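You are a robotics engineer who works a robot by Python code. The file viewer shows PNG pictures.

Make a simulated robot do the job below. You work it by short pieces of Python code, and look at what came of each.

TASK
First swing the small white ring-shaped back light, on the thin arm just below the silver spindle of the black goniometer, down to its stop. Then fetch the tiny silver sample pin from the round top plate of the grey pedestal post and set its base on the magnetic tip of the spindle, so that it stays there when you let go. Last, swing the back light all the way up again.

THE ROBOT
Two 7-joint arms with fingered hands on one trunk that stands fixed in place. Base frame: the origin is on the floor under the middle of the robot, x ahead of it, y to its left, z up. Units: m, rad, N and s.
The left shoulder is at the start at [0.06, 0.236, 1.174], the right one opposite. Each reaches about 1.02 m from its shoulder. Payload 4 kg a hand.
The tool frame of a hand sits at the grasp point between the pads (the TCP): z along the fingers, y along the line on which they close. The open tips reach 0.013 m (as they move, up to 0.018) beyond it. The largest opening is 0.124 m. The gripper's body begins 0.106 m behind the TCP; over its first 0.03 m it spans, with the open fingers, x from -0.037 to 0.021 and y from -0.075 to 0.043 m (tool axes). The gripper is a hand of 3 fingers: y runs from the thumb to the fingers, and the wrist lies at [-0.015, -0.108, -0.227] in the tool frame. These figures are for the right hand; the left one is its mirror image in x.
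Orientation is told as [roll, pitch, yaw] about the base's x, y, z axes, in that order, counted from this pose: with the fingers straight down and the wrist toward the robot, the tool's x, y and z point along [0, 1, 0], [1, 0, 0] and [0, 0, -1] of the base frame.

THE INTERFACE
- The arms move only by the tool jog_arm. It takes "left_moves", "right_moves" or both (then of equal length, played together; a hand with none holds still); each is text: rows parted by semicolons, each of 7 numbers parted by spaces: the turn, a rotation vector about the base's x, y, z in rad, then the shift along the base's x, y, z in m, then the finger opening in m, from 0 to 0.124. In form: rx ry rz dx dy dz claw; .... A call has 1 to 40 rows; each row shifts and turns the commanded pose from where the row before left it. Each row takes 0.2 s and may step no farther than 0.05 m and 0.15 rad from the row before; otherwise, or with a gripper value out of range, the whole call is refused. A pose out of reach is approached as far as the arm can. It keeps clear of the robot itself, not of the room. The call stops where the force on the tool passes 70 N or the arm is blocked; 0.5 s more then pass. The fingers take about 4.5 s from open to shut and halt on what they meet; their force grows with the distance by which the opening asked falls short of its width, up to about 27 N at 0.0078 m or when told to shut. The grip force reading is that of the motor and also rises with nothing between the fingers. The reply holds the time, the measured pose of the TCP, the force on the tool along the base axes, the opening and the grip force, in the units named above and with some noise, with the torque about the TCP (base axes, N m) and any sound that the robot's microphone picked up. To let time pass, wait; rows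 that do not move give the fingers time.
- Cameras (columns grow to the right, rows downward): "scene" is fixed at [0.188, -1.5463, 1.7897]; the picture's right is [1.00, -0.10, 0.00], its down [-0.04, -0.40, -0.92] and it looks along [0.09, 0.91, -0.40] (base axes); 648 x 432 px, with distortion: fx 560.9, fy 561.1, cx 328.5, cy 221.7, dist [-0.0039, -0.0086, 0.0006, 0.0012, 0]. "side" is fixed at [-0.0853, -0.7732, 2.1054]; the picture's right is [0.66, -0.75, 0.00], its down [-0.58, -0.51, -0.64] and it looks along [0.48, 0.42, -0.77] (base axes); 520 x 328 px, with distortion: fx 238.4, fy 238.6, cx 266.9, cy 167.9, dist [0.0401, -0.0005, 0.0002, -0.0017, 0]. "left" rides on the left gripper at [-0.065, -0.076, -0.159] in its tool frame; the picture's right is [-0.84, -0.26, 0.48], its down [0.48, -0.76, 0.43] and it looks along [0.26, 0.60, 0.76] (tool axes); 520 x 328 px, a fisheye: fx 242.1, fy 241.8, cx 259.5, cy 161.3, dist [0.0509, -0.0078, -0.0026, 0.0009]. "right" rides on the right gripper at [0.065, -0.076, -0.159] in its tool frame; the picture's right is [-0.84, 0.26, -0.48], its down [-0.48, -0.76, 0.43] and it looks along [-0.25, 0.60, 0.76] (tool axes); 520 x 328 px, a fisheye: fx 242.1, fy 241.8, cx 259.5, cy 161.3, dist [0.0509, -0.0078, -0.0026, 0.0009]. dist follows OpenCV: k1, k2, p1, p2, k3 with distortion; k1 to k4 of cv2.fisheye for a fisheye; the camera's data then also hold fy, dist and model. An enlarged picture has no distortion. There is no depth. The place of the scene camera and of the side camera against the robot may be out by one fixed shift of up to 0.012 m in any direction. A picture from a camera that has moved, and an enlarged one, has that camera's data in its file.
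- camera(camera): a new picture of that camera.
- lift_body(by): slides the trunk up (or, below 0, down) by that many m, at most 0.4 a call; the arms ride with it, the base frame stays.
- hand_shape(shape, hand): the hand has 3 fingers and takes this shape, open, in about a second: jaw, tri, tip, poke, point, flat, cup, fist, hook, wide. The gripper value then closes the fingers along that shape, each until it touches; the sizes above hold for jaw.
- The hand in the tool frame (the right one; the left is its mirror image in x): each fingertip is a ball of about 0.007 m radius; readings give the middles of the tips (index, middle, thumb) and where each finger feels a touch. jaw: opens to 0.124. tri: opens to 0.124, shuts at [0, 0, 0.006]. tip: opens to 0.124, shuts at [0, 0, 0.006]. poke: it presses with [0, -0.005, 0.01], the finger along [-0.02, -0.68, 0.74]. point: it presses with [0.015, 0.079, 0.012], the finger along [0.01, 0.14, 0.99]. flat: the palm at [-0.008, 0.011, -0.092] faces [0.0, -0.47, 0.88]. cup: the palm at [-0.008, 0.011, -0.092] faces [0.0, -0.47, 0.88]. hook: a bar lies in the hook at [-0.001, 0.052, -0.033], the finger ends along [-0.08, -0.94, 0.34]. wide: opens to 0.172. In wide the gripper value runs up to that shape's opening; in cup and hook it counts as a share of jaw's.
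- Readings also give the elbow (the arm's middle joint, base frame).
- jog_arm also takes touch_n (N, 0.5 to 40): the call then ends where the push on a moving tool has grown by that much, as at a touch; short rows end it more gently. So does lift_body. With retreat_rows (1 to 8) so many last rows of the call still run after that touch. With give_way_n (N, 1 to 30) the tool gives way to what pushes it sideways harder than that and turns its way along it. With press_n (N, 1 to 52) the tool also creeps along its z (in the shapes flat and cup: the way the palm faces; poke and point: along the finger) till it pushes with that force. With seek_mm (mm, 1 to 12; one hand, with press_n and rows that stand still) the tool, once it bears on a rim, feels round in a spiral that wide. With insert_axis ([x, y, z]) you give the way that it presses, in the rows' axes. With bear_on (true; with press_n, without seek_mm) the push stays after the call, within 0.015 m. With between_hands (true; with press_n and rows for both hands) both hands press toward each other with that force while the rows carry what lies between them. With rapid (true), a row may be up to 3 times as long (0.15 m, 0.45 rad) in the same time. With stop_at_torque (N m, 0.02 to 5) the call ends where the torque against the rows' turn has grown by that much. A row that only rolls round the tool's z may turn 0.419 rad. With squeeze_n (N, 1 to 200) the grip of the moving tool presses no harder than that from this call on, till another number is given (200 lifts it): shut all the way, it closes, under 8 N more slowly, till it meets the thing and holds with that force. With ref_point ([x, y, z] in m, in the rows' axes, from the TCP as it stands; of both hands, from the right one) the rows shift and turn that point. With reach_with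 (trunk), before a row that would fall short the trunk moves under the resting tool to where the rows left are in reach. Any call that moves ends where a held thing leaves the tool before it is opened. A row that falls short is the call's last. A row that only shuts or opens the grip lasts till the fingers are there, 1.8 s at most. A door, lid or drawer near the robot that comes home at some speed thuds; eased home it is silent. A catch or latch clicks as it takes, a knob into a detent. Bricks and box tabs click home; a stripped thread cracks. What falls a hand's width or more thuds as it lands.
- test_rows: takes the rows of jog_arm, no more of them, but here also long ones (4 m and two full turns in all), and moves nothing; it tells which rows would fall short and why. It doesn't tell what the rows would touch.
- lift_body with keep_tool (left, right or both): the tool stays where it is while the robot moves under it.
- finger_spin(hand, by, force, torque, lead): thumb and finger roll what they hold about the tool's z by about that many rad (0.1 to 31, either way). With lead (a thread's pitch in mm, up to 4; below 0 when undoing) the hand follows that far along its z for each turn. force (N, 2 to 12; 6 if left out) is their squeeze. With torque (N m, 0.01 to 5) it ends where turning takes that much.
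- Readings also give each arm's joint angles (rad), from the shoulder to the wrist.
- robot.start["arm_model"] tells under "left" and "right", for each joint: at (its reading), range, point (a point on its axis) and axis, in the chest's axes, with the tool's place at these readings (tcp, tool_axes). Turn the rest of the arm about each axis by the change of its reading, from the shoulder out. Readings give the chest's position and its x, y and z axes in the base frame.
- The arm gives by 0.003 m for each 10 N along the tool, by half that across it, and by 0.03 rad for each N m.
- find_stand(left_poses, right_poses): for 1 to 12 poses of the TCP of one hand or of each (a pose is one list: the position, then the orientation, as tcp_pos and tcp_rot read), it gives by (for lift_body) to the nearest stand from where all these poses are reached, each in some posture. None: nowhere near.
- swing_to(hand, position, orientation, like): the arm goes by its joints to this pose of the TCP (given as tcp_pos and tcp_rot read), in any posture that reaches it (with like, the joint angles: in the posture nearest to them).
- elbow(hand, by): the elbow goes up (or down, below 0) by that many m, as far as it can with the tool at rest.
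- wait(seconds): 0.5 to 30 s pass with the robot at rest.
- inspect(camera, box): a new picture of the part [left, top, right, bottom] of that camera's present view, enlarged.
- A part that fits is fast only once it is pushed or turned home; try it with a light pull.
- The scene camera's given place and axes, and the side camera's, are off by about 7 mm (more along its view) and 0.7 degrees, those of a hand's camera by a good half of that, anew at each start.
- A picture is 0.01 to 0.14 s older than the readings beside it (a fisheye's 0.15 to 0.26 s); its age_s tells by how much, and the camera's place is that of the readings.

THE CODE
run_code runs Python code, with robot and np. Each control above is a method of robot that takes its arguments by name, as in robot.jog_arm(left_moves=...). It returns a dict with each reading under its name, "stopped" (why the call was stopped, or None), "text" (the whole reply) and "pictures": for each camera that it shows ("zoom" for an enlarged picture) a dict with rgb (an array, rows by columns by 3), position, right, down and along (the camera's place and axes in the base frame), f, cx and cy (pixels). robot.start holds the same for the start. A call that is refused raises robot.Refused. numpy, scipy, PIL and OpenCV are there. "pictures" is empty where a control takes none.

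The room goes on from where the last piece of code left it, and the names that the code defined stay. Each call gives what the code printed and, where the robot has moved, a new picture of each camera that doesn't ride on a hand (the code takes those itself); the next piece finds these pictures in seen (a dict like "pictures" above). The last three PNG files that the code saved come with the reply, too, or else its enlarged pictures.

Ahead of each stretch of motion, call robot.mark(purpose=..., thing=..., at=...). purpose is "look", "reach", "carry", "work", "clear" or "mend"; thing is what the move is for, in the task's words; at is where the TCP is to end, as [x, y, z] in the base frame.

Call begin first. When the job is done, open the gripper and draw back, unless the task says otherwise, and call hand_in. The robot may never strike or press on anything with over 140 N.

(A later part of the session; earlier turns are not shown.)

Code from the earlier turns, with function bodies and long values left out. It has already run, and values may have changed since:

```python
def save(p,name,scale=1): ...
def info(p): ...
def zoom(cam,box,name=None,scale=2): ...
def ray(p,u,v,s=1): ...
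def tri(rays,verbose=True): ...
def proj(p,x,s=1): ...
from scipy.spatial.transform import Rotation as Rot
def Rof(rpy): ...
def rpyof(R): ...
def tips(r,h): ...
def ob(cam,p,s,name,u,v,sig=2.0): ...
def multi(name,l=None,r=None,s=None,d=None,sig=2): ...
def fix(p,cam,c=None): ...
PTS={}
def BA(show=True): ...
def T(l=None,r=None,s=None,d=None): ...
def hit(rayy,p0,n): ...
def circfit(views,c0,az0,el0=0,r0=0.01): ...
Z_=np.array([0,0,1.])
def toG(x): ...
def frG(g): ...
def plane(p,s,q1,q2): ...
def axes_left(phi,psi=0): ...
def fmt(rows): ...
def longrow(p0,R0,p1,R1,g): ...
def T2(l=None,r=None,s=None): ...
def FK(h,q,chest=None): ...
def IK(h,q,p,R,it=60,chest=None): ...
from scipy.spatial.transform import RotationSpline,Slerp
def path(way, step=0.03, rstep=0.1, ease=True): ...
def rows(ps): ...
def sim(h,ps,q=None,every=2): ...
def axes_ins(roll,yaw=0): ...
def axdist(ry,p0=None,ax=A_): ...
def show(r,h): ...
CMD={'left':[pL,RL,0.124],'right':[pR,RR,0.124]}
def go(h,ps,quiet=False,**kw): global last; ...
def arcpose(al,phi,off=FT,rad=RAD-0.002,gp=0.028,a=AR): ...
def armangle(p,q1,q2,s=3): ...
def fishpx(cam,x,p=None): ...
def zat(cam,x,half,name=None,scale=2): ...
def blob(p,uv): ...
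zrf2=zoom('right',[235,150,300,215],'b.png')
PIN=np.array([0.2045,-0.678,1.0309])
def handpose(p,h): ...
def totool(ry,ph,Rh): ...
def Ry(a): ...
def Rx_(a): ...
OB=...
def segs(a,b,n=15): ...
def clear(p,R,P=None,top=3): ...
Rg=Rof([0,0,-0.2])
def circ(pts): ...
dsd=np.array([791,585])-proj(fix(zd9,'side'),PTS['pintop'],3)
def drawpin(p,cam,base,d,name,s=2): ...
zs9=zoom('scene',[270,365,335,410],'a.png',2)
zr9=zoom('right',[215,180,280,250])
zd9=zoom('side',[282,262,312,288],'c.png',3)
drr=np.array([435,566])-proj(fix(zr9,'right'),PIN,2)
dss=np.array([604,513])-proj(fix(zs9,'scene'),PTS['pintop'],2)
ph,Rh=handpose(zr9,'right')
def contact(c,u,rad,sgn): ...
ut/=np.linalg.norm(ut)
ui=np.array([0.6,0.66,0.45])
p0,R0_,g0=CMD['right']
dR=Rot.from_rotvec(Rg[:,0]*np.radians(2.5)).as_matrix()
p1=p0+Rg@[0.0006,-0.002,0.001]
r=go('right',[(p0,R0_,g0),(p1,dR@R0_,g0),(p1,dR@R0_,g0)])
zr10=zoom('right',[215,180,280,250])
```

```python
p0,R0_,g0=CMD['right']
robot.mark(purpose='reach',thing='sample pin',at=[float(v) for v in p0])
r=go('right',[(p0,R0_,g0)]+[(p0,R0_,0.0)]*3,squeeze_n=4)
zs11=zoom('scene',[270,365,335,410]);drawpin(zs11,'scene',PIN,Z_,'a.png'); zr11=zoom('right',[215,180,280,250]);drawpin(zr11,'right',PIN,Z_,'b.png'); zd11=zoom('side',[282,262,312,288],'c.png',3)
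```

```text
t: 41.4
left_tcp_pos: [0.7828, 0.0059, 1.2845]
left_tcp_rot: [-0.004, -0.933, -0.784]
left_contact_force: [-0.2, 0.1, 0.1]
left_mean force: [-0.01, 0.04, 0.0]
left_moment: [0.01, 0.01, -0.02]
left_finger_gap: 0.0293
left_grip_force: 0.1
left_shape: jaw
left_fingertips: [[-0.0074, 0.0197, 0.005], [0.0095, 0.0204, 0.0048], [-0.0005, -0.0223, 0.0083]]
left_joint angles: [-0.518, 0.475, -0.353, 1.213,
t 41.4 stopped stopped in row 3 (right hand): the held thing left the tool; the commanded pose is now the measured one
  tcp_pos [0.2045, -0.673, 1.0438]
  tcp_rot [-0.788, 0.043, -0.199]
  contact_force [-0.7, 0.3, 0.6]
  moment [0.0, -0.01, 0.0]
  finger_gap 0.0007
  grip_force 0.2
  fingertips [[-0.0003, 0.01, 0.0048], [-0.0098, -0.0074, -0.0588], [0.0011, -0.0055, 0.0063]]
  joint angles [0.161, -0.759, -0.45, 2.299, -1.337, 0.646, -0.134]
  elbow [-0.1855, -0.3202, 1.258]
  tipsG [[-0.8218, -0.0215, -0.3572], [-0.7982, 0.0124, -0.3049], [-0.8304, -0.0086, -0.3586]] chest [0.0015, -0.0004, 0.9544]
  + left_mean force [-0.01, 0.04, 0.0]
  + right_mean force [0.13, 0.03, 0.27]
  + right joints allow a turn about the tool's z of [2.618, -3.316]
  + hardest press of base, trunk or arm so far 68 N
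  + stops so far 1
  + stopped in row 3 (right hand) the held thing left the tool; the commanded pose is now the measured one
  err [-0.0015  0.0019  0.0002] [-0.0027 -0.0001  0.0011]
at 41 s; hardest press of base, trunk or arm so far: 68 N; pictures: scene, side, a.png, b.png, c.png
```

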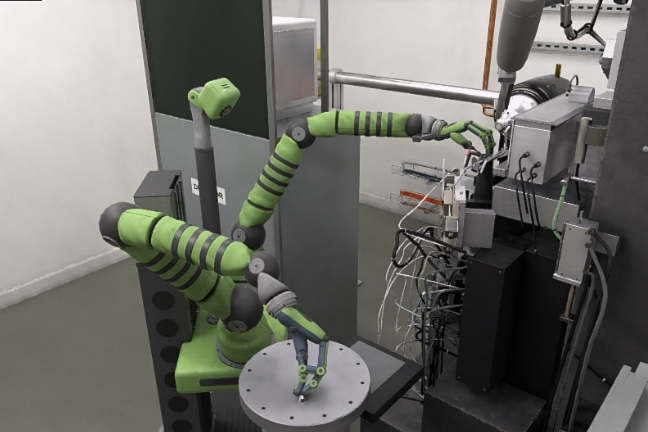

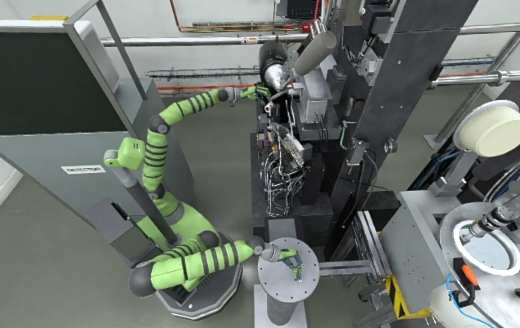

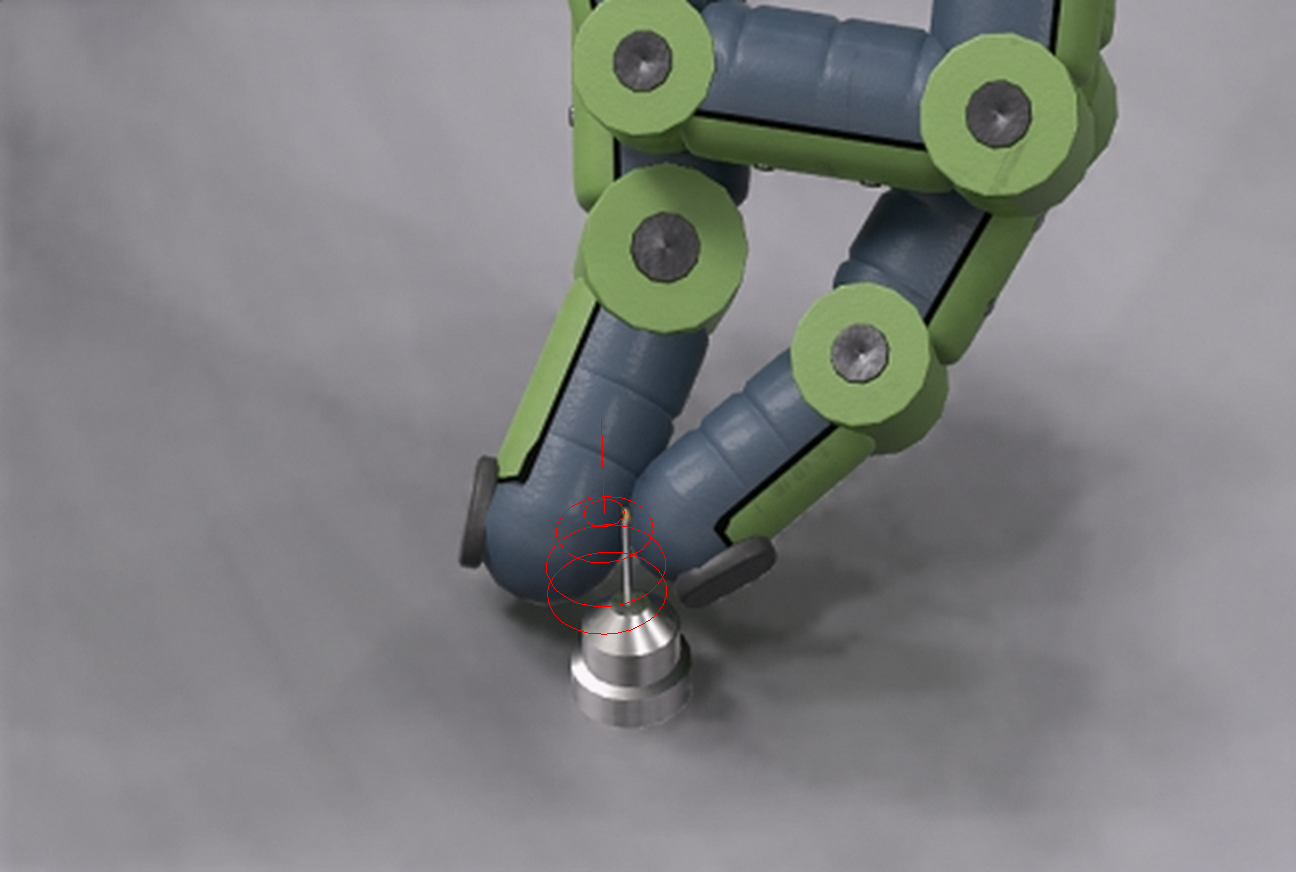

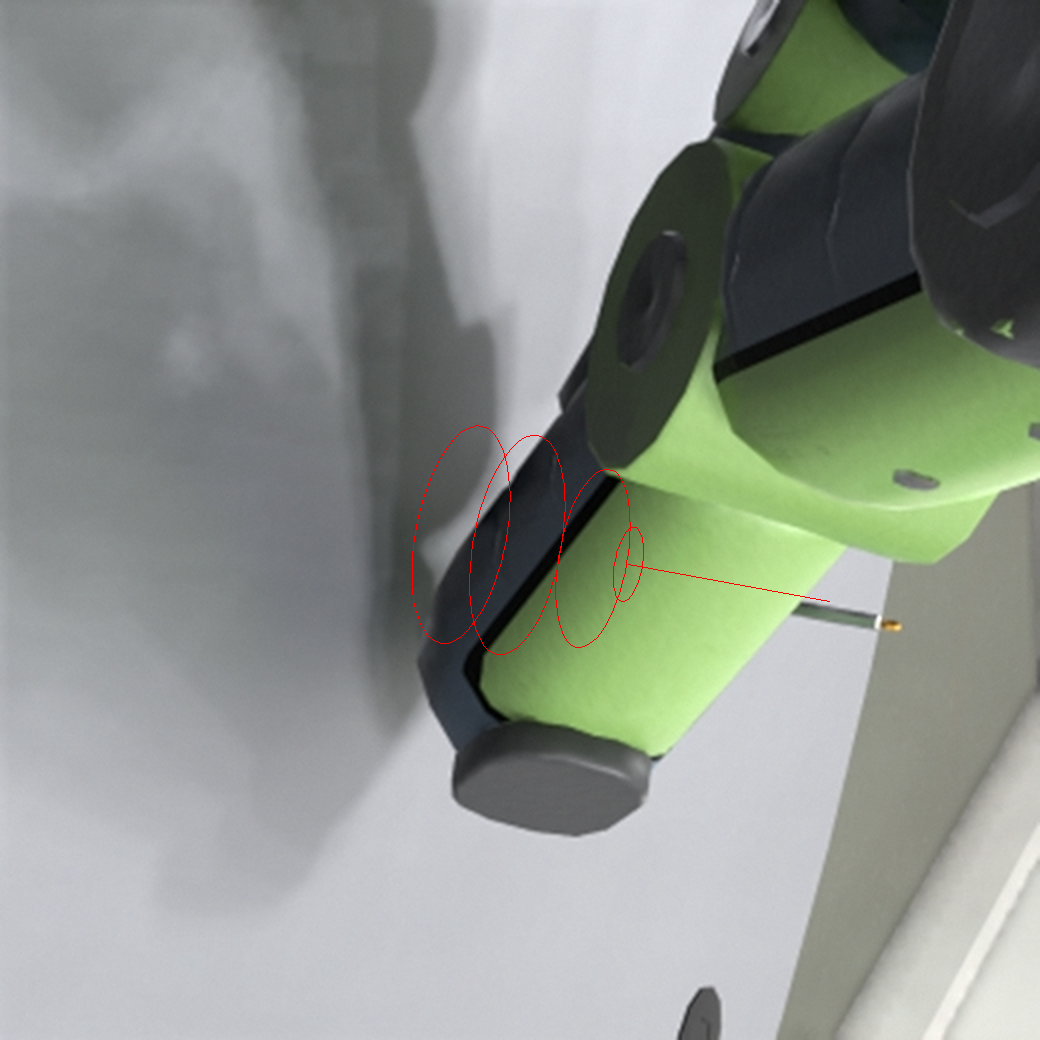

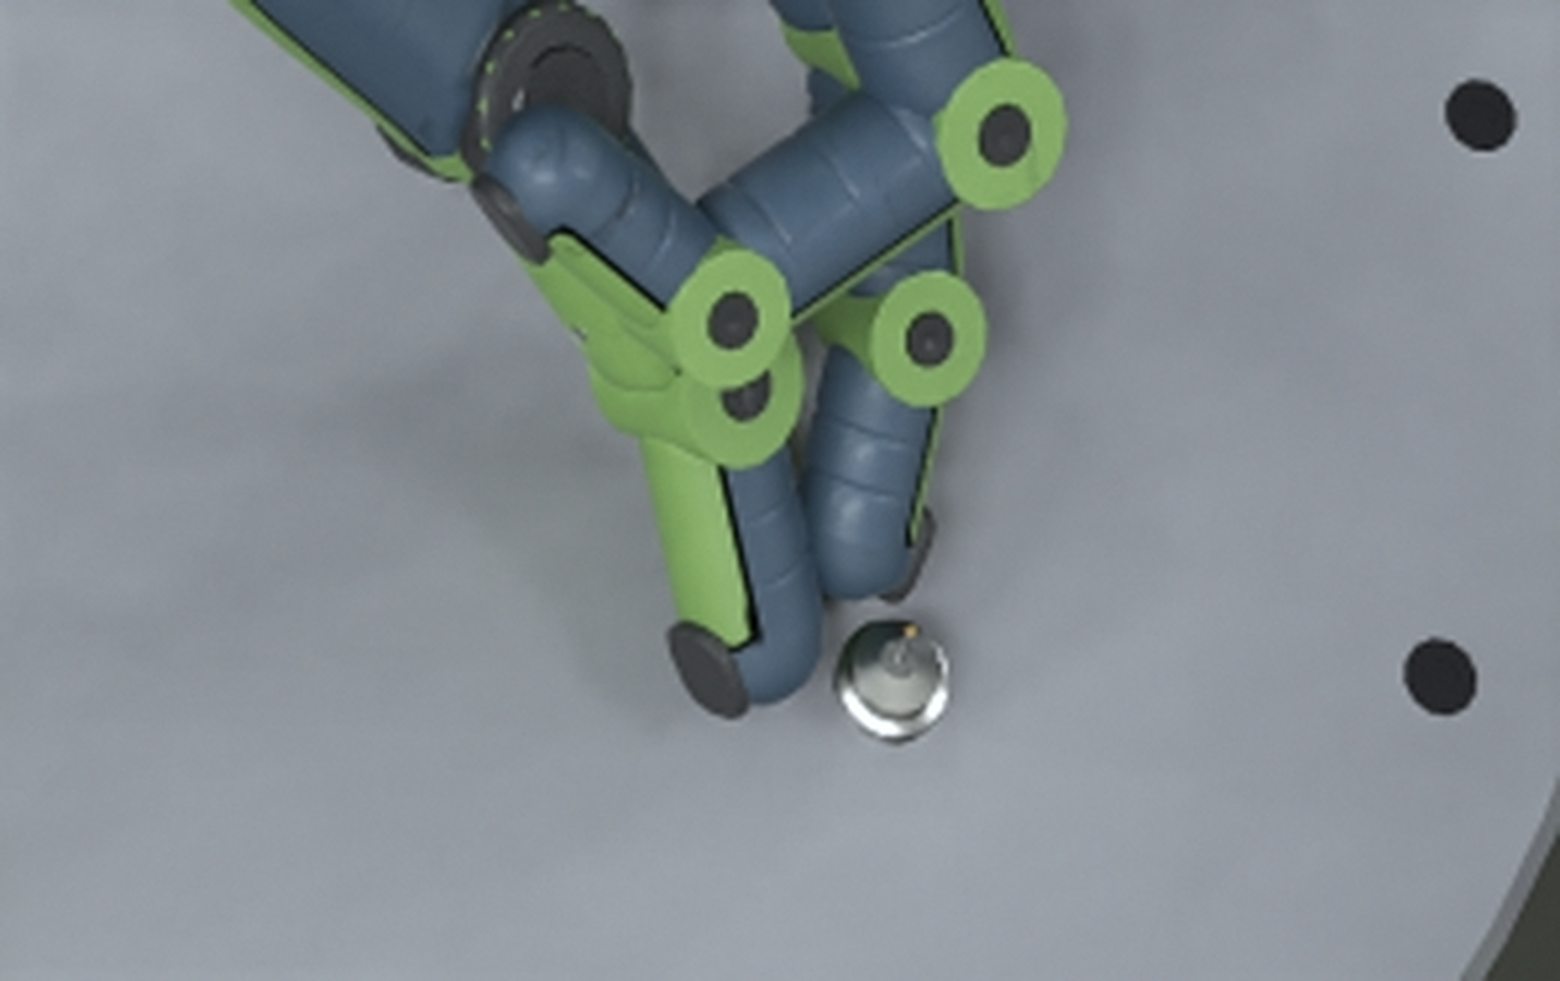

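```python
PIN0=PIN.copy()
a_=hit(ray(fix(zs11,'scene'),*(np.array([628,604])-dss),2),PTS['pintop'],Z_); b_=hit(ray(fix(zd11,'side'),*(np.array([900,659])-dsd),3),PTS['pintop'],Z_)
print(a_,b_,(a_-PIN)@Rg); PIN=np.r_[((a_+b_)/2)[:2],PIN[2]]
ph,Rh=handpose(zr11,'right')
for nm,s_,d_ in [('thumb',(553,531),(762,640)),('index',(697,520),(865,542)),('tIP',(666,247),(746,391)),('iDIP',(859,352),(929,339))]:
    x,e=tri([ray(fix(zs11,'scene'),*(s_-dss),2),ray(fix(zd11,'side'),*(d_-dsd),3)]);print(nm,(x-PIN0)@Rg,'tool',(x-ph)@Rh,e)
SH={'A':[(6,0),(6,3.5),(4.85,4.2),(4.85,8),(2,10.2)],'B':[(6,0),(6,4),(4.85,4),(4.85,10.2),(0,10.2)],'C':[(6,0),(6,10.2),(0,10.2)],'D':[(6,0),(6,3.5),(4.85,8),(2,10.2)]}
PR={k:np.vstack([np.linspace(v[i],v[i+1],25) for i in range(len(v)-1)]) for k,v in SH.items()}
def cont(c,u,mv,rad,k):
    lo,hi=-12,8; ts=np.linspace(0,22,45)
    for it in range(11):
        m=(lo+hi)/2;P=c+mv*m+np.outer(ts,u);rr=np.hypot(P[:,0],P[:,1])
        d=np.hypot(rr[:,None]-PR[k][None,:,0],P[:,2][:,None]-PR[k][None,:,1]);i,j=np.unravel_index(d.argmin(),d.shape)
        if d[i,j]<rad: hi=m
        else: lo=m
    Q=np.r_[P[i,:2]/rr[i]*PR[k][j,0],PR[k][j,1]];return m,Q,(Q-P[i])/d[i,j]
TT=np.array([1.2,-11.5,8.]);TI=np.array([0.5,12.5,5.]);UT=np.array([4,11,-26.5]);UT/=np.linalg.norm(UT);UI=np.array([2.5,16.5,-17]);UI/=np.linalg.norm(UI)
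def evalg(sg,tau,dx,k,hmin=0.6):
    M=np.diag([1,1,-1.])@Rx_(np.radians(tau))@Ry(-np.radians(sg))
    t,i=M@TT,M@TI;o=np.array([dx-i[0],0,max(7.3+hmin-t[2],6.9+hmin-i[2])])
    m1,Q1,n1=cont(t+o,M@UT,M[:,1],7.4,k);m2,Q2,n2=cont(i+o,M@UI,-M[:,1],6.9,k);L=(Q2-Q1)/np.linalg.norm(Q2-Q1)
    return np.degrees(np.arccos([n1@L,-n2@L])),(t+o)[2],(i+o)[2],m1,m2
print('as tried',[np.round(evalg(45,2.5,0,k,0.9)[0]) for k in 'ABCD'])
for sg in [45,55,65,75]:
    for tau in [0,4]:
        print(sg,tau,' | '.join('%d: '%dx+' '.join('%d'%evalg(sg,tau,dx,k)[0].max() for k in 'ABCD') for dx in [0,-2,-3,-4,-5,-6,-8]))
```

```text
[ 0.2063 -0.6914  1.0411] [ 0.2062 -0.6913  1.0411] [-0.0128  0.0044 -0.0102]
thumb [-0.0018 -0.0055 -0.0087] tool [ 0.0006 -0.0053  0.0088] [0.0005 0.0005]
index [-0.0015  0.0094 -0.0113] tool [-0.0015  0.0094  0.0064] [0.0003 0.0003]
tIP [ 0.0149  0.0042 -0.0316] tool [-0.0041  0.0034 -0.0194] [0.0004 0.0004]
iDIP [ 0.0077  0.0249 -0.0262] tool [-0.0061  0.0243 -0.0111] [0.0002 0.0002]
as tried [array([26., 16.]), array([16., 10.]), array([17.,  9.]), array([26., 16.])]
45 0 0: 24 14 16 24 | -2: 28 18 21 28 | -3: 30 23 23 30 | -4: 34 26 25 34 | -5: 40 29 29 40 | -6: 44 33 32 44 | -8: 51 43 42 51
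45 4 0: 26 12 14 21 | -2: 30 13 15 25 | -3: 32 17 19 28 | -4: 35 20 22 31 | -5: 41 23 25 37 | -6: 45 27 29 41 | -8: 53 38 36 50
55 0 0: 21 13 12 21 | -2: 25 13 14 25 | -3: 27 15 15 27 | -4: 31 19 19 31 | -5: 34 21 22 34 | -6: 38 25 25 38 | -8: 47 33 32 47
55 4 0: 21 13 13 21 | -2: 27 9 9 20 | -3: 28 8 10 22 | -4: 32 10 13 26 | -5: 35 13 15 28 | -6: 39 18 19 33 | -8: 47 25 26 42
65 0 0: 17 11 11 18 | -2: 18 7 6 18 | -3: 19 5 5 19 | -4: 22 4 5 22 | -5: 24 6 7 24 | -6: 27 9 10 27 | -8: 34 16 16 34
65 4 0: 17 18 15 24 | -2: 19 14 12 22 | -3: 20 13 11 22 | -4: 22 12 10 22 | -5: 25 13 10 23 | -6: 27 10 11 24 | -8: 33 15 14 26
75 0 0: 15 12 11 20 | -2: 12 6 6 18 | -3: 11 4 5 16 | -4: 11 2 2 16 | -5: 11 2 0 15 | -6: 12 4 2 16 | -8: 16 10 8 18
75 4 0: 11 56 13 22 | -2: 7 57 9 21 | -3: 6 58 10 22 | -4: 8 58 8 19 | -5: 8 58 8 21 | -6: 10 10 9 22 | -8: 16 14 13 26
at 41 s; hardest press of base, trunk or arm so far: 68 N; pictures: none, as the robot has not moved
```

```python
HAND=[('i1',(0,0.012,0.005),(0.003,0.029,-0.012),0.008),('i2',(0.003,0.029,-0.012),(0.007,0.041,-0.04),0.011),('i3',(0.007,0.041,-0.04),(0.014,0.035,-0.094),0.012),
('m3',(-0.0102,0.037,-0.034),(-0.011,0.037,-0.097),0.012),('m2',(-0.0102,0.037,-0.034),(-0.009,0.0,-0.035),0.012),('t1',(0.001,-0.012,0.008),(0.005,-0.001,-0.0185),0.008),('t2',(0.005,-0.001,-0.0185),(0.005,-0.008,-0.058),0.013),('t3',(0.005,-0.008,-0.058),(0.005,-0.03,-0.11),0.017),
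('palm',(-0.005,0.025,-0.1),(-0.012,-0.04,-0.135),0.027),('flange',(-0.015,-0.052,-0.153),(-0.015,-0.07,-0.177),0.044),('wrist',(-0.015,-0.07,-0.177),(-0.015,-0.108,-0.227),0.05),('cam',(0.065,-0.076,-0.159),(0.07,-0.088,-0.175),0.025)]
OB0=[o for o in OB if o[0]!='leftcam']
def setleft(p,R):
    global OB
    OB=OB0+[('L'+n,toG(p+R@(np.array(a)*[-1,1,1])),toG(p+R@(np.array(b)*[-1,1,1])),r_) for n,a,b,r_ in HAND]
setleft(*CMD['left'][:2])
for sg,yaw in [(62,0.3),(68,0.7)]:
    Dt=Ry(-np.radians(sg)); Rp=Rof([0,0,yaw])@Dt
    pp=PIN+[0,0,0.008]-Rp@[0,0,0.003]
    cam=pp+Rp@[0.065,-0.076,-0.159];print('cam h',cam[2]-PIN[2],'r',np.linalg.norm(cam[:2]-[0.216,-0.622]))
    ps=path([tuple(CMD['right']),(pp,Rp,0.02)]); qg=sim('right',ps,every=4); print(robot.test_rows(right_moves=fmt(rows(ps)))['text'])
    for rho in [-80,-70,-60]:
        Ri=axes_ins(np.radians(rho))@Dt; pi=frG([-0.007,0,0])-Ri@[0,0,0.003]
        print(sg,rho,clear(pi,Ri,top=6),[c for c in clear(pi,Ri,top=999) if c[2][0]=='L'][:2])
        Rm=Slerp([0,1],Rot.from_matrix([Rp,Ri]))(0.35).as_matrix()
        ps=path([(pp,Rp,0),(pp+[0.005,0.005,0.08],Rp,0),(np.array([0.42,-0.42,1.36]),Rm,0),(frG([-0.08,0.08,0.01]),Ri,0),(pi,Ri,0)]);q=sim('right',ps,qg,every=7)
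```

```text
cam h 0.026662799635484236 r 0.15274575431229356
0 [ 0.16 -0.76 -0.45  2.3  -1.35  0.64 -0.13] elb [-0.186 -0.321  1.257] wr [ 0.136 -0.506  1.219] 0.0
4 [ 0.07 -0.91 -0.57  2.36 -1.4   0.48 -0.41] elb [-0.235 -0.328  1.207] wr [ 0.089 -0.513  1.19 ] 0.0
8 [-0.12 -1.14 -0.69  2.37 -1.3   0.47 -0.89] elb [-0.282 -0.363  1.115] wr [ 0.046 -0.536  1.16 ] 0.0
every row is in reach
right fingertips at the last pose, as now bent (base frame): [[0.216, -0.691, 1.039], [0.184, -0.646, 1.077], [0.202, -0.696, 1.037]]
62 -80 [(-0.0001, 'cam', 'Lcam'), (0.0081, 't1', 'spindle'), (0.01, 'i1', 'spindle'), (0.0147, 't2', 'spindle'), (0.0165, 'm2', 'nozzle'), (0.0165, 'm3', 'nozzle')] [(-0.0001, 'cam', 'Lcam'), (0.0418, 'cam', 'Lflange')]
0 [-0.12 -1.14 -0.69  2.37 -1.3   0.47 -0.89] elb [-0.282 -0.363  1.115] wr [ 0.046 -0.536  1.16 ] 0.0
7 [-0.16 -0.98 -0.35  2.09 -1.02  0.74 -0.89] elb [-0.244 -0.382  1.168] wr [ 0.074 -0.508  1.319] 0.0
14 [-0.07 -0.73 -0.01  1.93 -0.92  0.72 -0.47] elb [-0.173 -0.361  1.253] wr [ 0.158 -0.401  1.421] 0.0
21 [ 0.43 -0.64  0.56  1.93 -1.11  0.37  0.49] elb [-0.121 -0.251  1.31 ] wr [ 0.234 -0.242  1.427] 0.0
28 [ 1.4  -1.3   0.9   1.88 -0.71 -0.21  1.42] elb [0.028 0.073 1.206] wr [ 0.332 -0.075  1.365] 0.0
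35 [ 1.86 -1.47  0.97  1.48 -0.33 -0.09  1.59] elb [0.203 0.088 1.141] wr [ 0.508 -0.019  1.328] 0.0
37 [ 1.93 -1.46  0.98  1.39 -0.31 -0.07  1.61] elb [0.231 0.075 1.139] wr [ 0.539 -0.023  1.325] 0.0
62 -70 [(0.0081, 't1', 'spindle'), (0.01, 'i1', 'spindle'), (0.0101, 'm2', 'nozzle'), (0.0101, 'm3', 'nozzle'), (0.0103, 'm2', 'crod'), (0.0103, 'm3', 'crod')] [(0.0233, 'cam', 'Lcam'), (0.0494, 'cam', 'Lwrist')]
0 [-0.12 -1.14 -0.69  2.37 -1.3   0.47 -0.89] elb [-0.282 -0.363  1.115] wr [ 0.046 -0.536  1.16 ] 0.0
7 [-0.16 -0.98 -0.35  2.09 -1.02  0.75 -0.89] elb [-0.243 -0.381  1.169] wr [ 0.074 -0.508  1.32 ] 0.0
14 [-0.05 -0.71  0.01  1.91 -0.91  0.75 -0.45] elb [-0.168 -0.359  1.258] wr [ 0.163 -0.399  1.427] 0.0
21 [ 0.36 -0.57  0.57  1.86 -1.06  0.54  0.46] elb [-0.107 -0.276  1.315] wr [ 0.24  -0.238  1.446] 0.0
28 [ 1.19 -0.97  1.09  1.78 -1.26  0.17  1.72] elb [-0.024 -0.028  1.286] wr [ 0.33  -0.069  1.398] 0.0
35 [ 1.72 -1.14  1.29  1.39 -1.1   0.18  2.04] elb [0.152 0.03  1.239] wr [ 0.501 -0.013  1.366] 0.0
37 [ 1.81 -1.12  1.35  1.29 -1.09  0.2   2.02] elb [0.182 0.018 1.239] wr [ 0.533 -0.017  1.363] 0.0
62 -60 [(0.0033, 'i3', 'crod'), (0.0038, 'm2', 'nozzle'), (0.0038, 'm3', 'nozzle'), (0.0043, 'i2', 'crod'), (0.0044, 'm3', 'crod'), (0.0048, 'm2', 'crod')] [(0.0562, 'cam', 'Lcam'), (0.0674, 'cam', 'Lwrist')]
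0 [-0.12 -1.14 -0.69  2.37 -1.3   0.47 -0.89] elb [-0.282 -0.363  1.115] wr [ 0.046 -0.536  1.16 ] 0.0
7 [-0.16 -0.98 -0.35  2.09 -1.02  0.75 -0.88] elb [-0.243 -0.381  1.17 ] wr [ 0.075 -0.507  1.32 ] 0.0
14 [-0.04 -0.69  0.02  1.88 -0.9   0.78 -0.44] elb [-0.162 -0.357  1.263] wr [ 0.168 -0.398  1.433] 0.0
21 [ 0.31 -0.51  0.58  1.78 -1.02  0.69  0.43] elb [-0.091 -0.293  1.32 ] wr [ 0.248 -0.234  1.466] 0.0
28 [ 1.03 -0.59  1.31  1.67 -1.3   0.6   1.52] elb [-0.017 -0.16   1.339] wr [ 0.332 -0.066  1.433] 0.0
35 [ 1.73 -0.79  1.72  1.26 -1.2   0.51  1.79] elb [ 0.143 -0.071  1.309] wr [ 0.499 -0.011  1.405] 0.0
37 [ 1.84 -0.8   1.79  1.17 -1.16  0.5   1.75] elb [ 0.176 -0.073  1.301] wr [ 0.531 -0.015  1.402] 0.0
cam h 0.008419317586536579 r 0.18097149389094289
0 [ 0.16 -0.76 -0.45  2.3  -1.35  0.64 -0.13] elb [-0.186 -0.321  1.257] wr [ 0.136 -0.506  1.219] 0.0
4 [ 0.03 -0.94 -0.58  2.35 -1.32  0.52 -0.49] elb [-0.243 -0.337  1.194] wr [ 0.084 -0.517  1.194] 0.0
8 [-0.26 -1.28 -0.68  2.31 -1.13  0.64 -1.14] elb [-0.293 -0.396  1.047] wr [ 0.024 -0.557  1.161] 0.0
12 [-0.41 -1.47 -0.69  2.21 -0.91  0.81 -1.65] elb [-0.288 -0.429  0.96 ] wr [-0.01  -0.602  1.139] 0.0
every row is in reach
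right fingertips at the last pose, as now bent (base frame): [[0.215, -0.687, 1.039], [0.165, -0.656, 1.071], [0.204, -0.698, 1.037]]
68 -80 [(-0.0095, 'cam', 'Lcam'), (0.0085, 't1', 'spindle'), (0.0102, 'i1', 'spindle'), (0.0129, 't2', 'spindle'), (0.0189, 'm2', 'crod'), (0.0189, 'm3', 'crod')] [(-0.0095, 'cam', 'Lcam'), (0.022, 'cam', 'Lflange')]
0 [-0.41 -1.47 -0.69  2.21 -0.91  0.81 -1.65] elb [-0.288 -0.429  0.96 ] wr [-0.01  -0.602  1.139] 0.0
7 [-0.42 -1.17 -0.44  2.   -0.75  0.86 -1.46] elb [-0.255 -0.448  1.077] wr [ 0.021 -0.573  1.297] 0.0
14 [-0.27 -0.84 -0.18  1.97 -0.65  0.59 -0.98] elb [-0.199 -0.41   1.203] wr [ 0.12  -0.455  1.391] 0.0
21 [ 0.56 -0.74  0.51  2.04 -0.49  0.01 -0.17] elb [-0.134 -0.207  1.302] wr [ 0.222 -0.268  1.396] 0.0
28 [ 1.34 -1.23  0.98  1.88  0.22 -0.15  0.36] elb [0.01  0.056 1.223] wr [ 0.337 -0.064  1.356] 0.0
35 [ 1.88 -1.47  0.94  1.42  0.48  0.06  0.76] elb [0.211 0.085 1.14 ] wr [ 0.512 -0.009  1.341] 0.0215
37 [ 1.96 -1.47  0.94  1.32  0.38  0.08  0.9 ] elb [0.24  0.072 1.136] wr [ 0.543 -0.012  1.338] 0.0198
68 -70 [(0.0085, 't1', 'spindle'), (0.0102, 'i1', 'spindle'), (0.0114, 'm2', 'crod'), (0.0114, 'm3', 'crod'), (0.0129, 'i3', 'crod'), (0.0129, 't2', 'spindle')] [(0.0177, 'cam', 'Lcam'), (0.032, 'cam', 'Lwrist')]
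0 [-0.41 -1.47 -0.69  2.21 -0.91  0.81 -1.65] elb [-0.288 -0.429  0.96 ] wr [-0.01  -0.602  1.139] 0.0
7 [-0.42 -1.17 -0.44  2.   -0.75  0.86 -1.45] elb [-0.254 -0.448  1.078] wr [ 0.021 -0.572  1.297] 0.0
14 [-0.24 -0.83 -0.16  1.95 -0.65  0.61 -0.95] elb [-0.196 -0.404  1.21 ] wr [ 0.124 -0.452  1.397] 0.0
21 [ 0.56 -0.72  0.54  1.97 -0.54  0.15 -0.07] elb [-0.128 -0.212  1.306] wr [ 0.226 -0.26   1.416] 0.0
28 [ 1.32 -1.17  0.99  1.78  0.    0.07  0.58] elb [0.005 0.037 1.241] wr [ 0.335 -0.056  1.391] 0.0
35 [ 1.83 -1.34  1.06  1.31  0.24  0.23  0.89] elb [0.191 0.067 1.18 ] wr [0.508 0.01  1.37 ] 0.0
37 [ 1.92 -1.34  1.07  1.21  0.25  0.25  0.92] elb [0.222 0.055 1.177] wr [0.54  0.006 1.367] 0.0
68 -60 [(0.004, 'i3', 'crod'), (0.005, 'i2', 'crod'), (0.0052, 'm3', 'crod'), (0.0053, 'm2', 'crod'), (0.0075, 'm2', 'nozzle'), (0.0075, 'm3', 'nozzle')] [(0.0527, 'cam', 'Lwrist'), (0.0528, 'cam', 'Lcam')]
0 [-0.41 -1.47 -0.69  2.21 -0.91  0.81 -1.65] elb [-0.288 -0.429  0.96 ] wr [-0.01  -0.602  1.139] 0.0
7 [-0.41 -1.17 -0.44  2.   -0.75  0.86 -1.45] elb [-0.254 -0.447  1.079] wr [ 0.022 -0.572  1.298] 0.0
14 [-0.22 -0.81 -0.15  1.94 -0.65  0.63 -0.92] elb [-0.193 -0.398  1.217] wr [ 0.127 -0.449  1.404] 0.0
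21 [ 0.55 -0.68  0.56  1.9  -0.59  0.29  0.  ] elb [-0.119 -0.223  1.311] wr [ 0.232 -0.254  1.436] 0.0
28 [ 1.29 -1.04  1.05  1.66 -0.2   0.28  0.73] elb [-0.    -0.001  1.273] wr [ 0.336 -0.053  1.427] 0.0
35 [ 1.8  -1.16  1.23  1.17 -0.02  0.43  1.01] elb [0.179 0.026 1.233] wr [0.507 0.011 1.411] 0.0
37 [ 1.9  -1.15  1.27  1.07 -0.    0.45  1.02] elb [0.211 0.014 1.228] wr [0.539 0.007 1.408] 0.0
at 41 s; hardest press of base, trunk or arm so far: 68 N; pictures: scene, side
```

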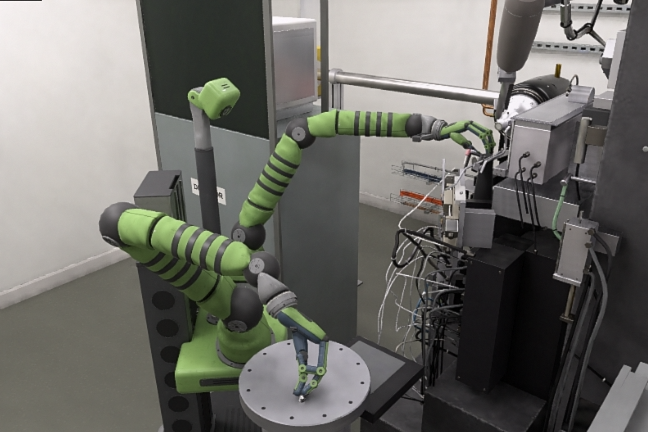

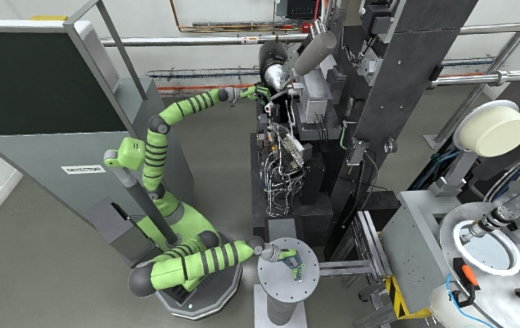

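```python
def gpose(sg,yaw,tau,back,h,gp):
    G=Rof([0,0,yaw]); R=G@Rx_(np.radians(tau))@Ry(-np.radians(sg))
    return (PIN+G@[back,0,-h]-R@[0.0,0.001,0.0065],R,gp)
way=[tuple(CMD['right']),gpose(50,0.0,2,0.018,0.014,0.012),gpose(62,0.36,1.2,0.014,0.014,0.024),gpose(64,0.4,1,-0.002,0.0125,0.024)]
ps=path(way,step=0.005,rstep=0.09); sim('right',ps,every=4)
for p,R,gp in ps: print(((p-PIN)@Rof([0,0,rpyof(R)[2]])),round(gp,3))
robot.mark(purpose='mend',thing='sample pin',at=[float(v) for v in ps[-1][0]])
r=go('right',ps+[ps[-1]]*2,touch_n=3); Rg=Rof([0,0,0.4]); print((tips(r,'right')-PIN)@Rg)
zs12=zoom('scene',[272,372,337,417]);drawpin(zs12,'scene',PIN,Z_,'a.png'); zr12=zoom('right',[215,180,280,250]);drawpin(zr12,'right',PIN,Z_,'b.png'); zd12=zoom('side',[284,264,314,290],'c.png',3)
```

```text
0 [ 0.16 -0.76 -0.45  2.3  -1.35  0.64 -0.13] elb [-0.186 -0.321  1.257] wr [ 0.136 -0.506  1.219] 0.0
4 [ 0.06 -0.91 -0.52  2.35 -1.31  0.58 -0.44] elb [-0.234 -0.331  1.207] wr [ 0.097 -0.505  1.207] 0.0
8 [-0.15 -1.2  -0.63  2.37 -1.22  0.59 -0.97] elb [-0.291 -0.366  1.092] wr [ 0.037 -0.526  1.174] 0.0
12 [-0.22 -1.25 -0.67  2.34 -1.21  0.6  -1.1 ] elb [-0.293 -0.386  1.062] wr [ 0.03  -0.546  1.162] 0.0
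13 [-0.23 -1.26 -0.68  2.33 -1.21  0.6  -1.1 ] elb [-0.293 -0.388  1.061] wr [ 0.03  -0.548  1.161] 0.0
[ 0.0177 -0.0053 -0.0129] 0.0
[ 0.0186 -0.0047 -0.0138] 0.002
[ 0.0203 -0.0034 -0.0154] 0.005
[ 0.0222 -0.0017 -0.0174] 0.009
[ 0.0234 -0.0004 -0.0186] 0.013
[ 0.0239  0.0002 -0.0191] 0.015
[ 0.0238  0.0002 -0.0189] 0.018
[ 0.023  -0.0001 -0.0183] 0.02
[ 0.0213 -0.0006 -0.0175] 0.023
[ 0.0185 -0.0011 -0.0168] 0.024
[ 0.0144 -0.0013 -0.0162] 0.024
[ 0.0095 -0.0013 -0.0158] 0.024
[ 0.0057 -0.0011 -0.0155] 0.024
[ 0.0038 -0.001  -0.0154] 0.024
t 44.5 stopped None
  tcp_pos [0.2029, -0.6886, 1.0466]
  tcp_rot [-1.109, 0.018, 0.397]
  contact_force [-0.6, -0.6, -0.6]
  moment [-0.03, -0.01, 0.0]
  finger_gap 0.0211
  grip_force 0.2
  fingertips [[0.0, 0.0193, 0.0053], [-0.0092, -0.0077, -0.0574], [0.001, -0.0152, 0.008]]
  joint angles [-0.222, -1.248, -0.674, 2.328, -1.201, 0.597, -1.103]
  elbow [-0.2947, -0.3878, 1.0653]
  tipsG [[-0.8203, -0.0329, -0.3535], [-0.825, 0.0252, -0.3169], [-0.853, -0.0216, -0.355]] chest [0.0012, -0.0006, 0.9544]
  + left_mean force [-0.31, 0.14, -0.43]
  + right_mean force [-0.3, 0.17, 0.02]
  + right joints allow a turn about the tool's z of [0.349, -3.316]
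  + hardest press of base, trunk or arm so far 68 N
  + stops so far 1
  err [-0.001  -0.0004  0.0003] [ 0.0072  0.0036 -0.0031]
[[-0.0009  0.0172 -0.013 ]
 [ 0.0512 -0.0089 -0.0496]
 [-0.0028 -0.0173 -0.0115]]
at 45 s; hardest press of base, trunk or arm so far: 68 N; pictures: scene, side, a.png, b.png, c.png
```

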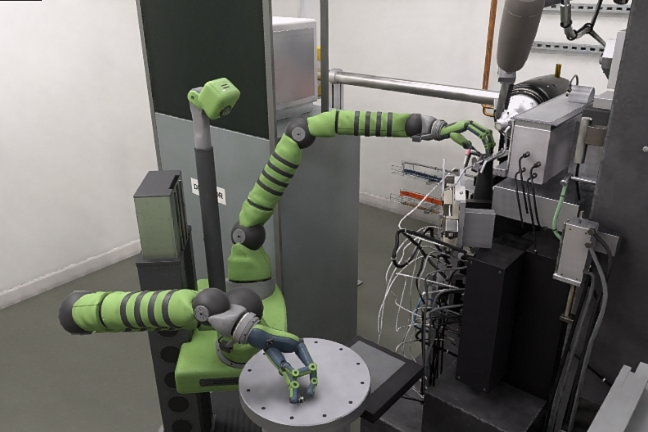

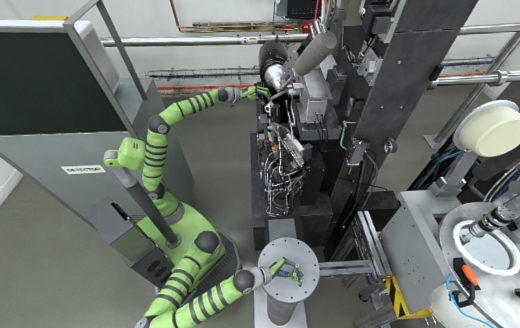

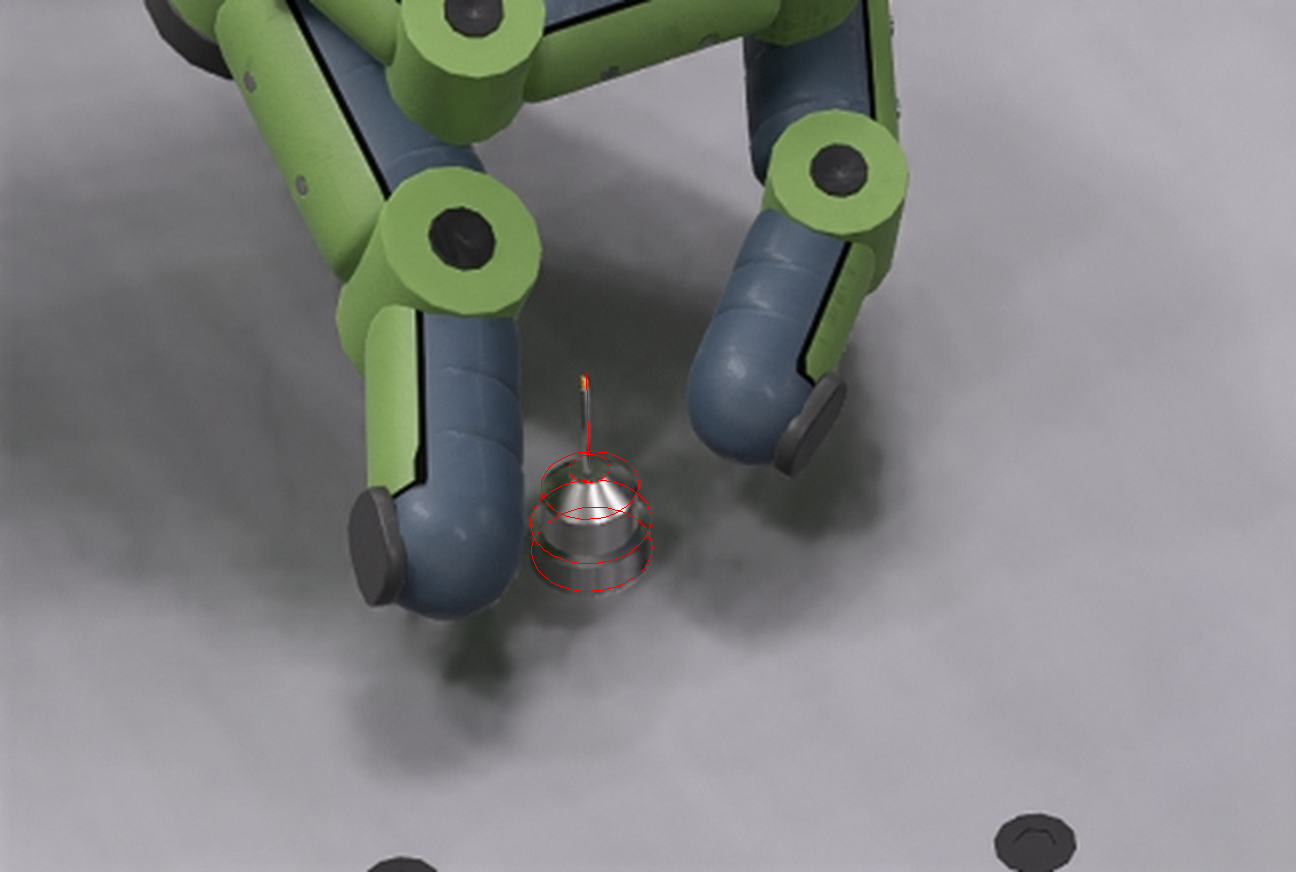

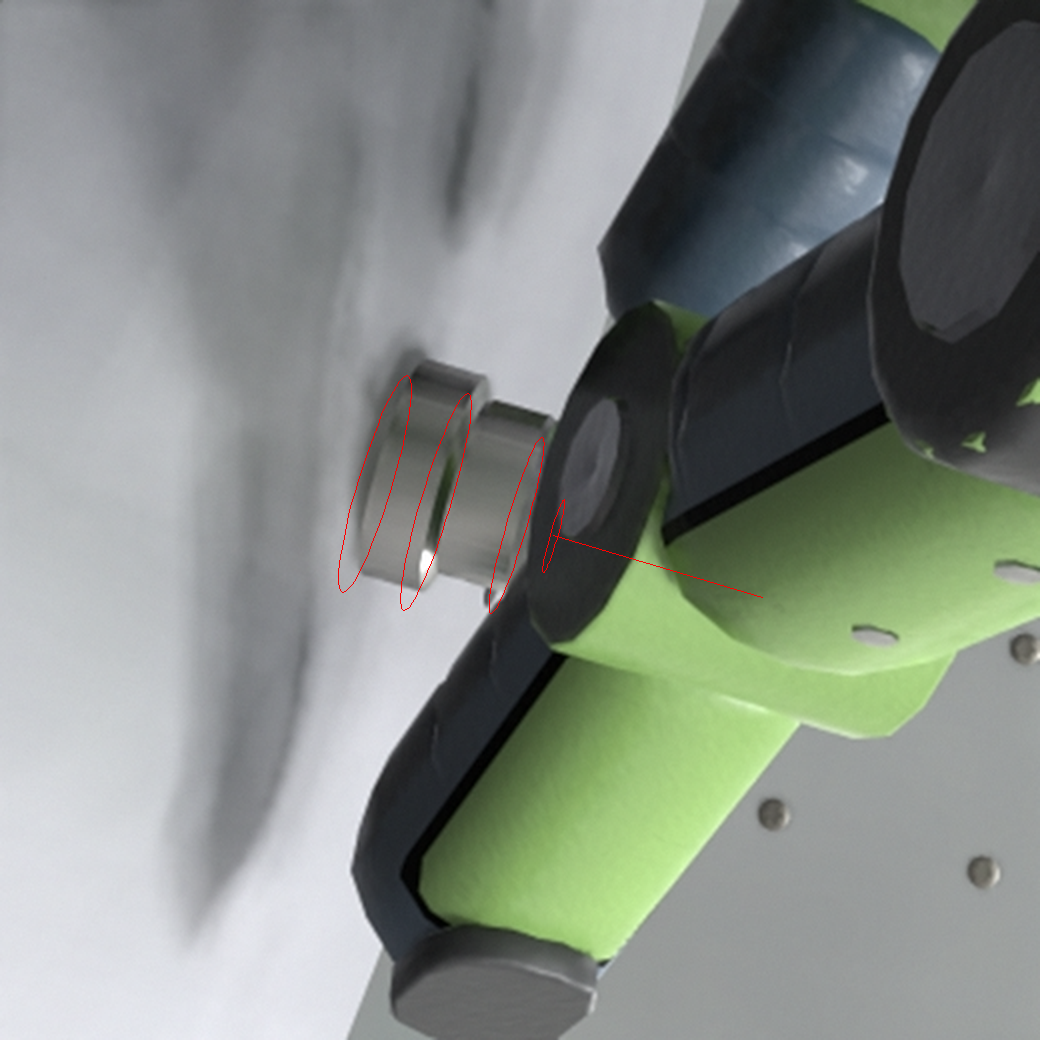

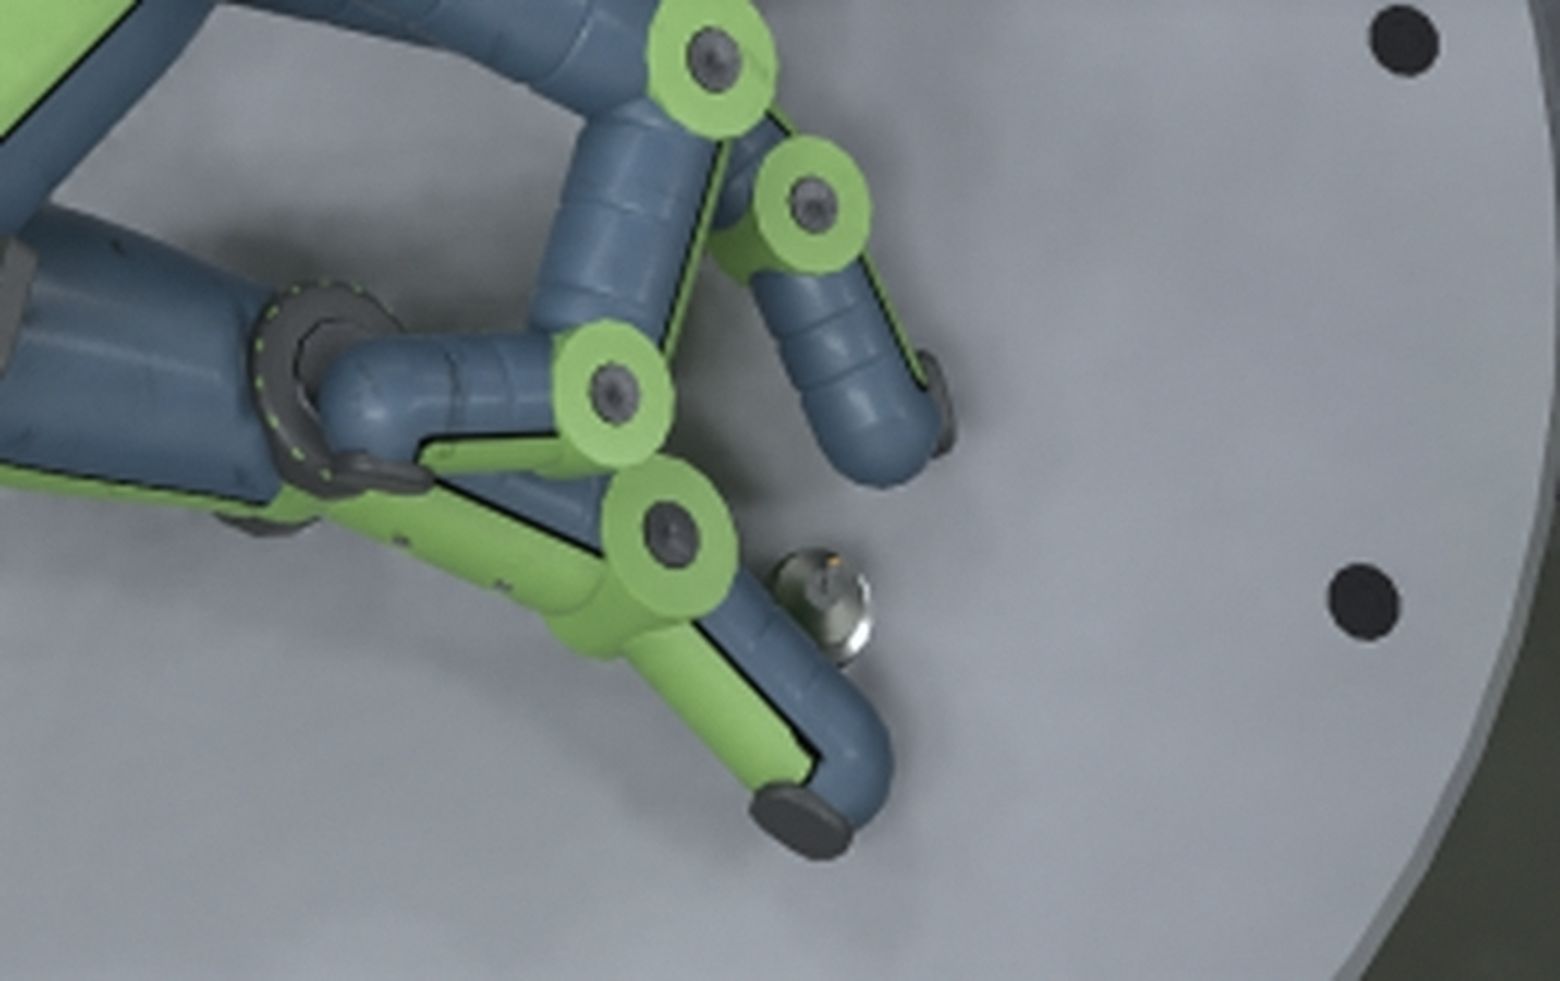

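```python
drr=np.array([392,467])-proj(fix(zr12,'right'),PIN,2)
dss=np.array([587,471])-proj(fix(zs12,'scene'),PIN+[0,0,0.0102],2); dsd=np.array([825,587])-proj(fix(zd12,'side'),PIN+[0,0,0.0102],3);print(drr,dss,dsd)
ph,Rh=handpose(zr12,'right');M={}
for nm,s_,d_,r_ in [('thumb',(450,545),(826,763),(502,884)),('index',(754,398),(878,428),(733,262)),('tIP',(462,238),(670,535),None),('iDIP',(839,170),(813,203),None)]:
    x,e=tri([ray(fix(zs12,'scene'),*(s_-dss),2),ray(fix(zd12,'side'),*(d_-dsd),3)]+([ray(fix(zr12,'right'),*(r_-drr),2)] if r_ else []));M[nm]=(x-PIN)@Rg;print(nm,M[nm],'tool',(x-ph)@Rh,e)
print('cam',zr12['position']-PIN)
for tau in [1,3]:
    for dx in [-1,-2,-3,-4,-5]: print(tau,dx,[np.round(evalg(64,tau,dx,k,0.5)[0]).tolist() for k in 'ABCD'],np.round(evalg(64,tau,dx,'A',0.5)[1:],1),np.round(evalg(64,tau,dx,'B',0.5)[3:],1))
```

```text
[ 16.1541 -16.2937] [-2.2594  2.3436] [5.0867 4.367 ]
thumb [-0.0047 -0.0178 -0.0122] tool [ 0.0018 -0.0182  0.0097] [0.0007 0.0005 0.0006]
index [-0.0015  0.0176 -0.0138] tool [0.0013 0.0172 0.0059] [0.0004 0.0009 0.001 ]
tIP [ 0.0176 -0.0052 -0.0282] tool [-0.0028 -0.0058 -0.0175] [0.0002 0.0002]
iDIP [ 0.0111  0.0337 -0.0261] tool [-0.0043  0.0331 -0.0109] [0.0002 0.0002]
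cam [-0.1383  0.1304  0.0298]
1 -1 [[17.0, 13.0], [10.0, 10.0], [9.0, 10.0], [15.0, 18.0]] [ 7.8  9.3 -2.9  0.9] [-3.3  0.7]
1 -2 [[18.0, 12.0], [7.0, 8.0], [6.0, 7.0], [16.0, 17.0]] [ 7.8  9.3 -3.2  1. ] [-3.7  0.9]
1 -3 [[20.0, 11.0], [4.0, 6.0], [4.0, 5.0], [18.0, 17.0]] [ 7.8  9.3 -3.6  1.2] [-4.1  1.1]
1 -4 [[23.0, 11.0], [4.0, 4.0], [4.0, 4.0], [20.0, 17.0]] [ 7.8  9.3 -3.8  1.5] [-4.5  1.4]
1 -5 [[25.0, 12.0], [5.0, 5.0], [7.0, 4.0], [23.0, 17.0]] [ 7.8  9.3 -4.1  2. ] [-4.9  1.8]
3 -1 [[18.0, 9.0], [13.0, 15.0], [11.0, 12.0], [13.0, 22.0]] [ 7.8  8.5 -2.8  0.7] [-3.2  0.6]
3 -2 [[20.0, 7.0], [9.0, 11.0], [8.0, 11.0], [13.0, 21.0]] [ 7.8  8.5 -3.2  0.8] [-3.6  0.8]
3 -3 [[21.0, 5.0], [5.0, 9.0], [5.0, 9.0], [15.0, 20.0]] [ 7.8  8.5 -3.5  1. ] [-4.1  1. ]
3 -4 [[22.0, 5.0], [2.0, 8.0], [3.0, 8.0], [16.0, 21.0]] [ 7.8  8.5 -3.8  1.3] [-4.5  1.3]
3 -5 [[25.0, 7.0], [2.0, 9.0], [4.0, 8.0], [19.0, 21.0]] [ 7.8  8.5 -4.1  1.7] [-4.9  1.7]
at 45 s; hardest press of base, trunk or arm so far: 68 N; pictures: none, as the robot has not moved
```

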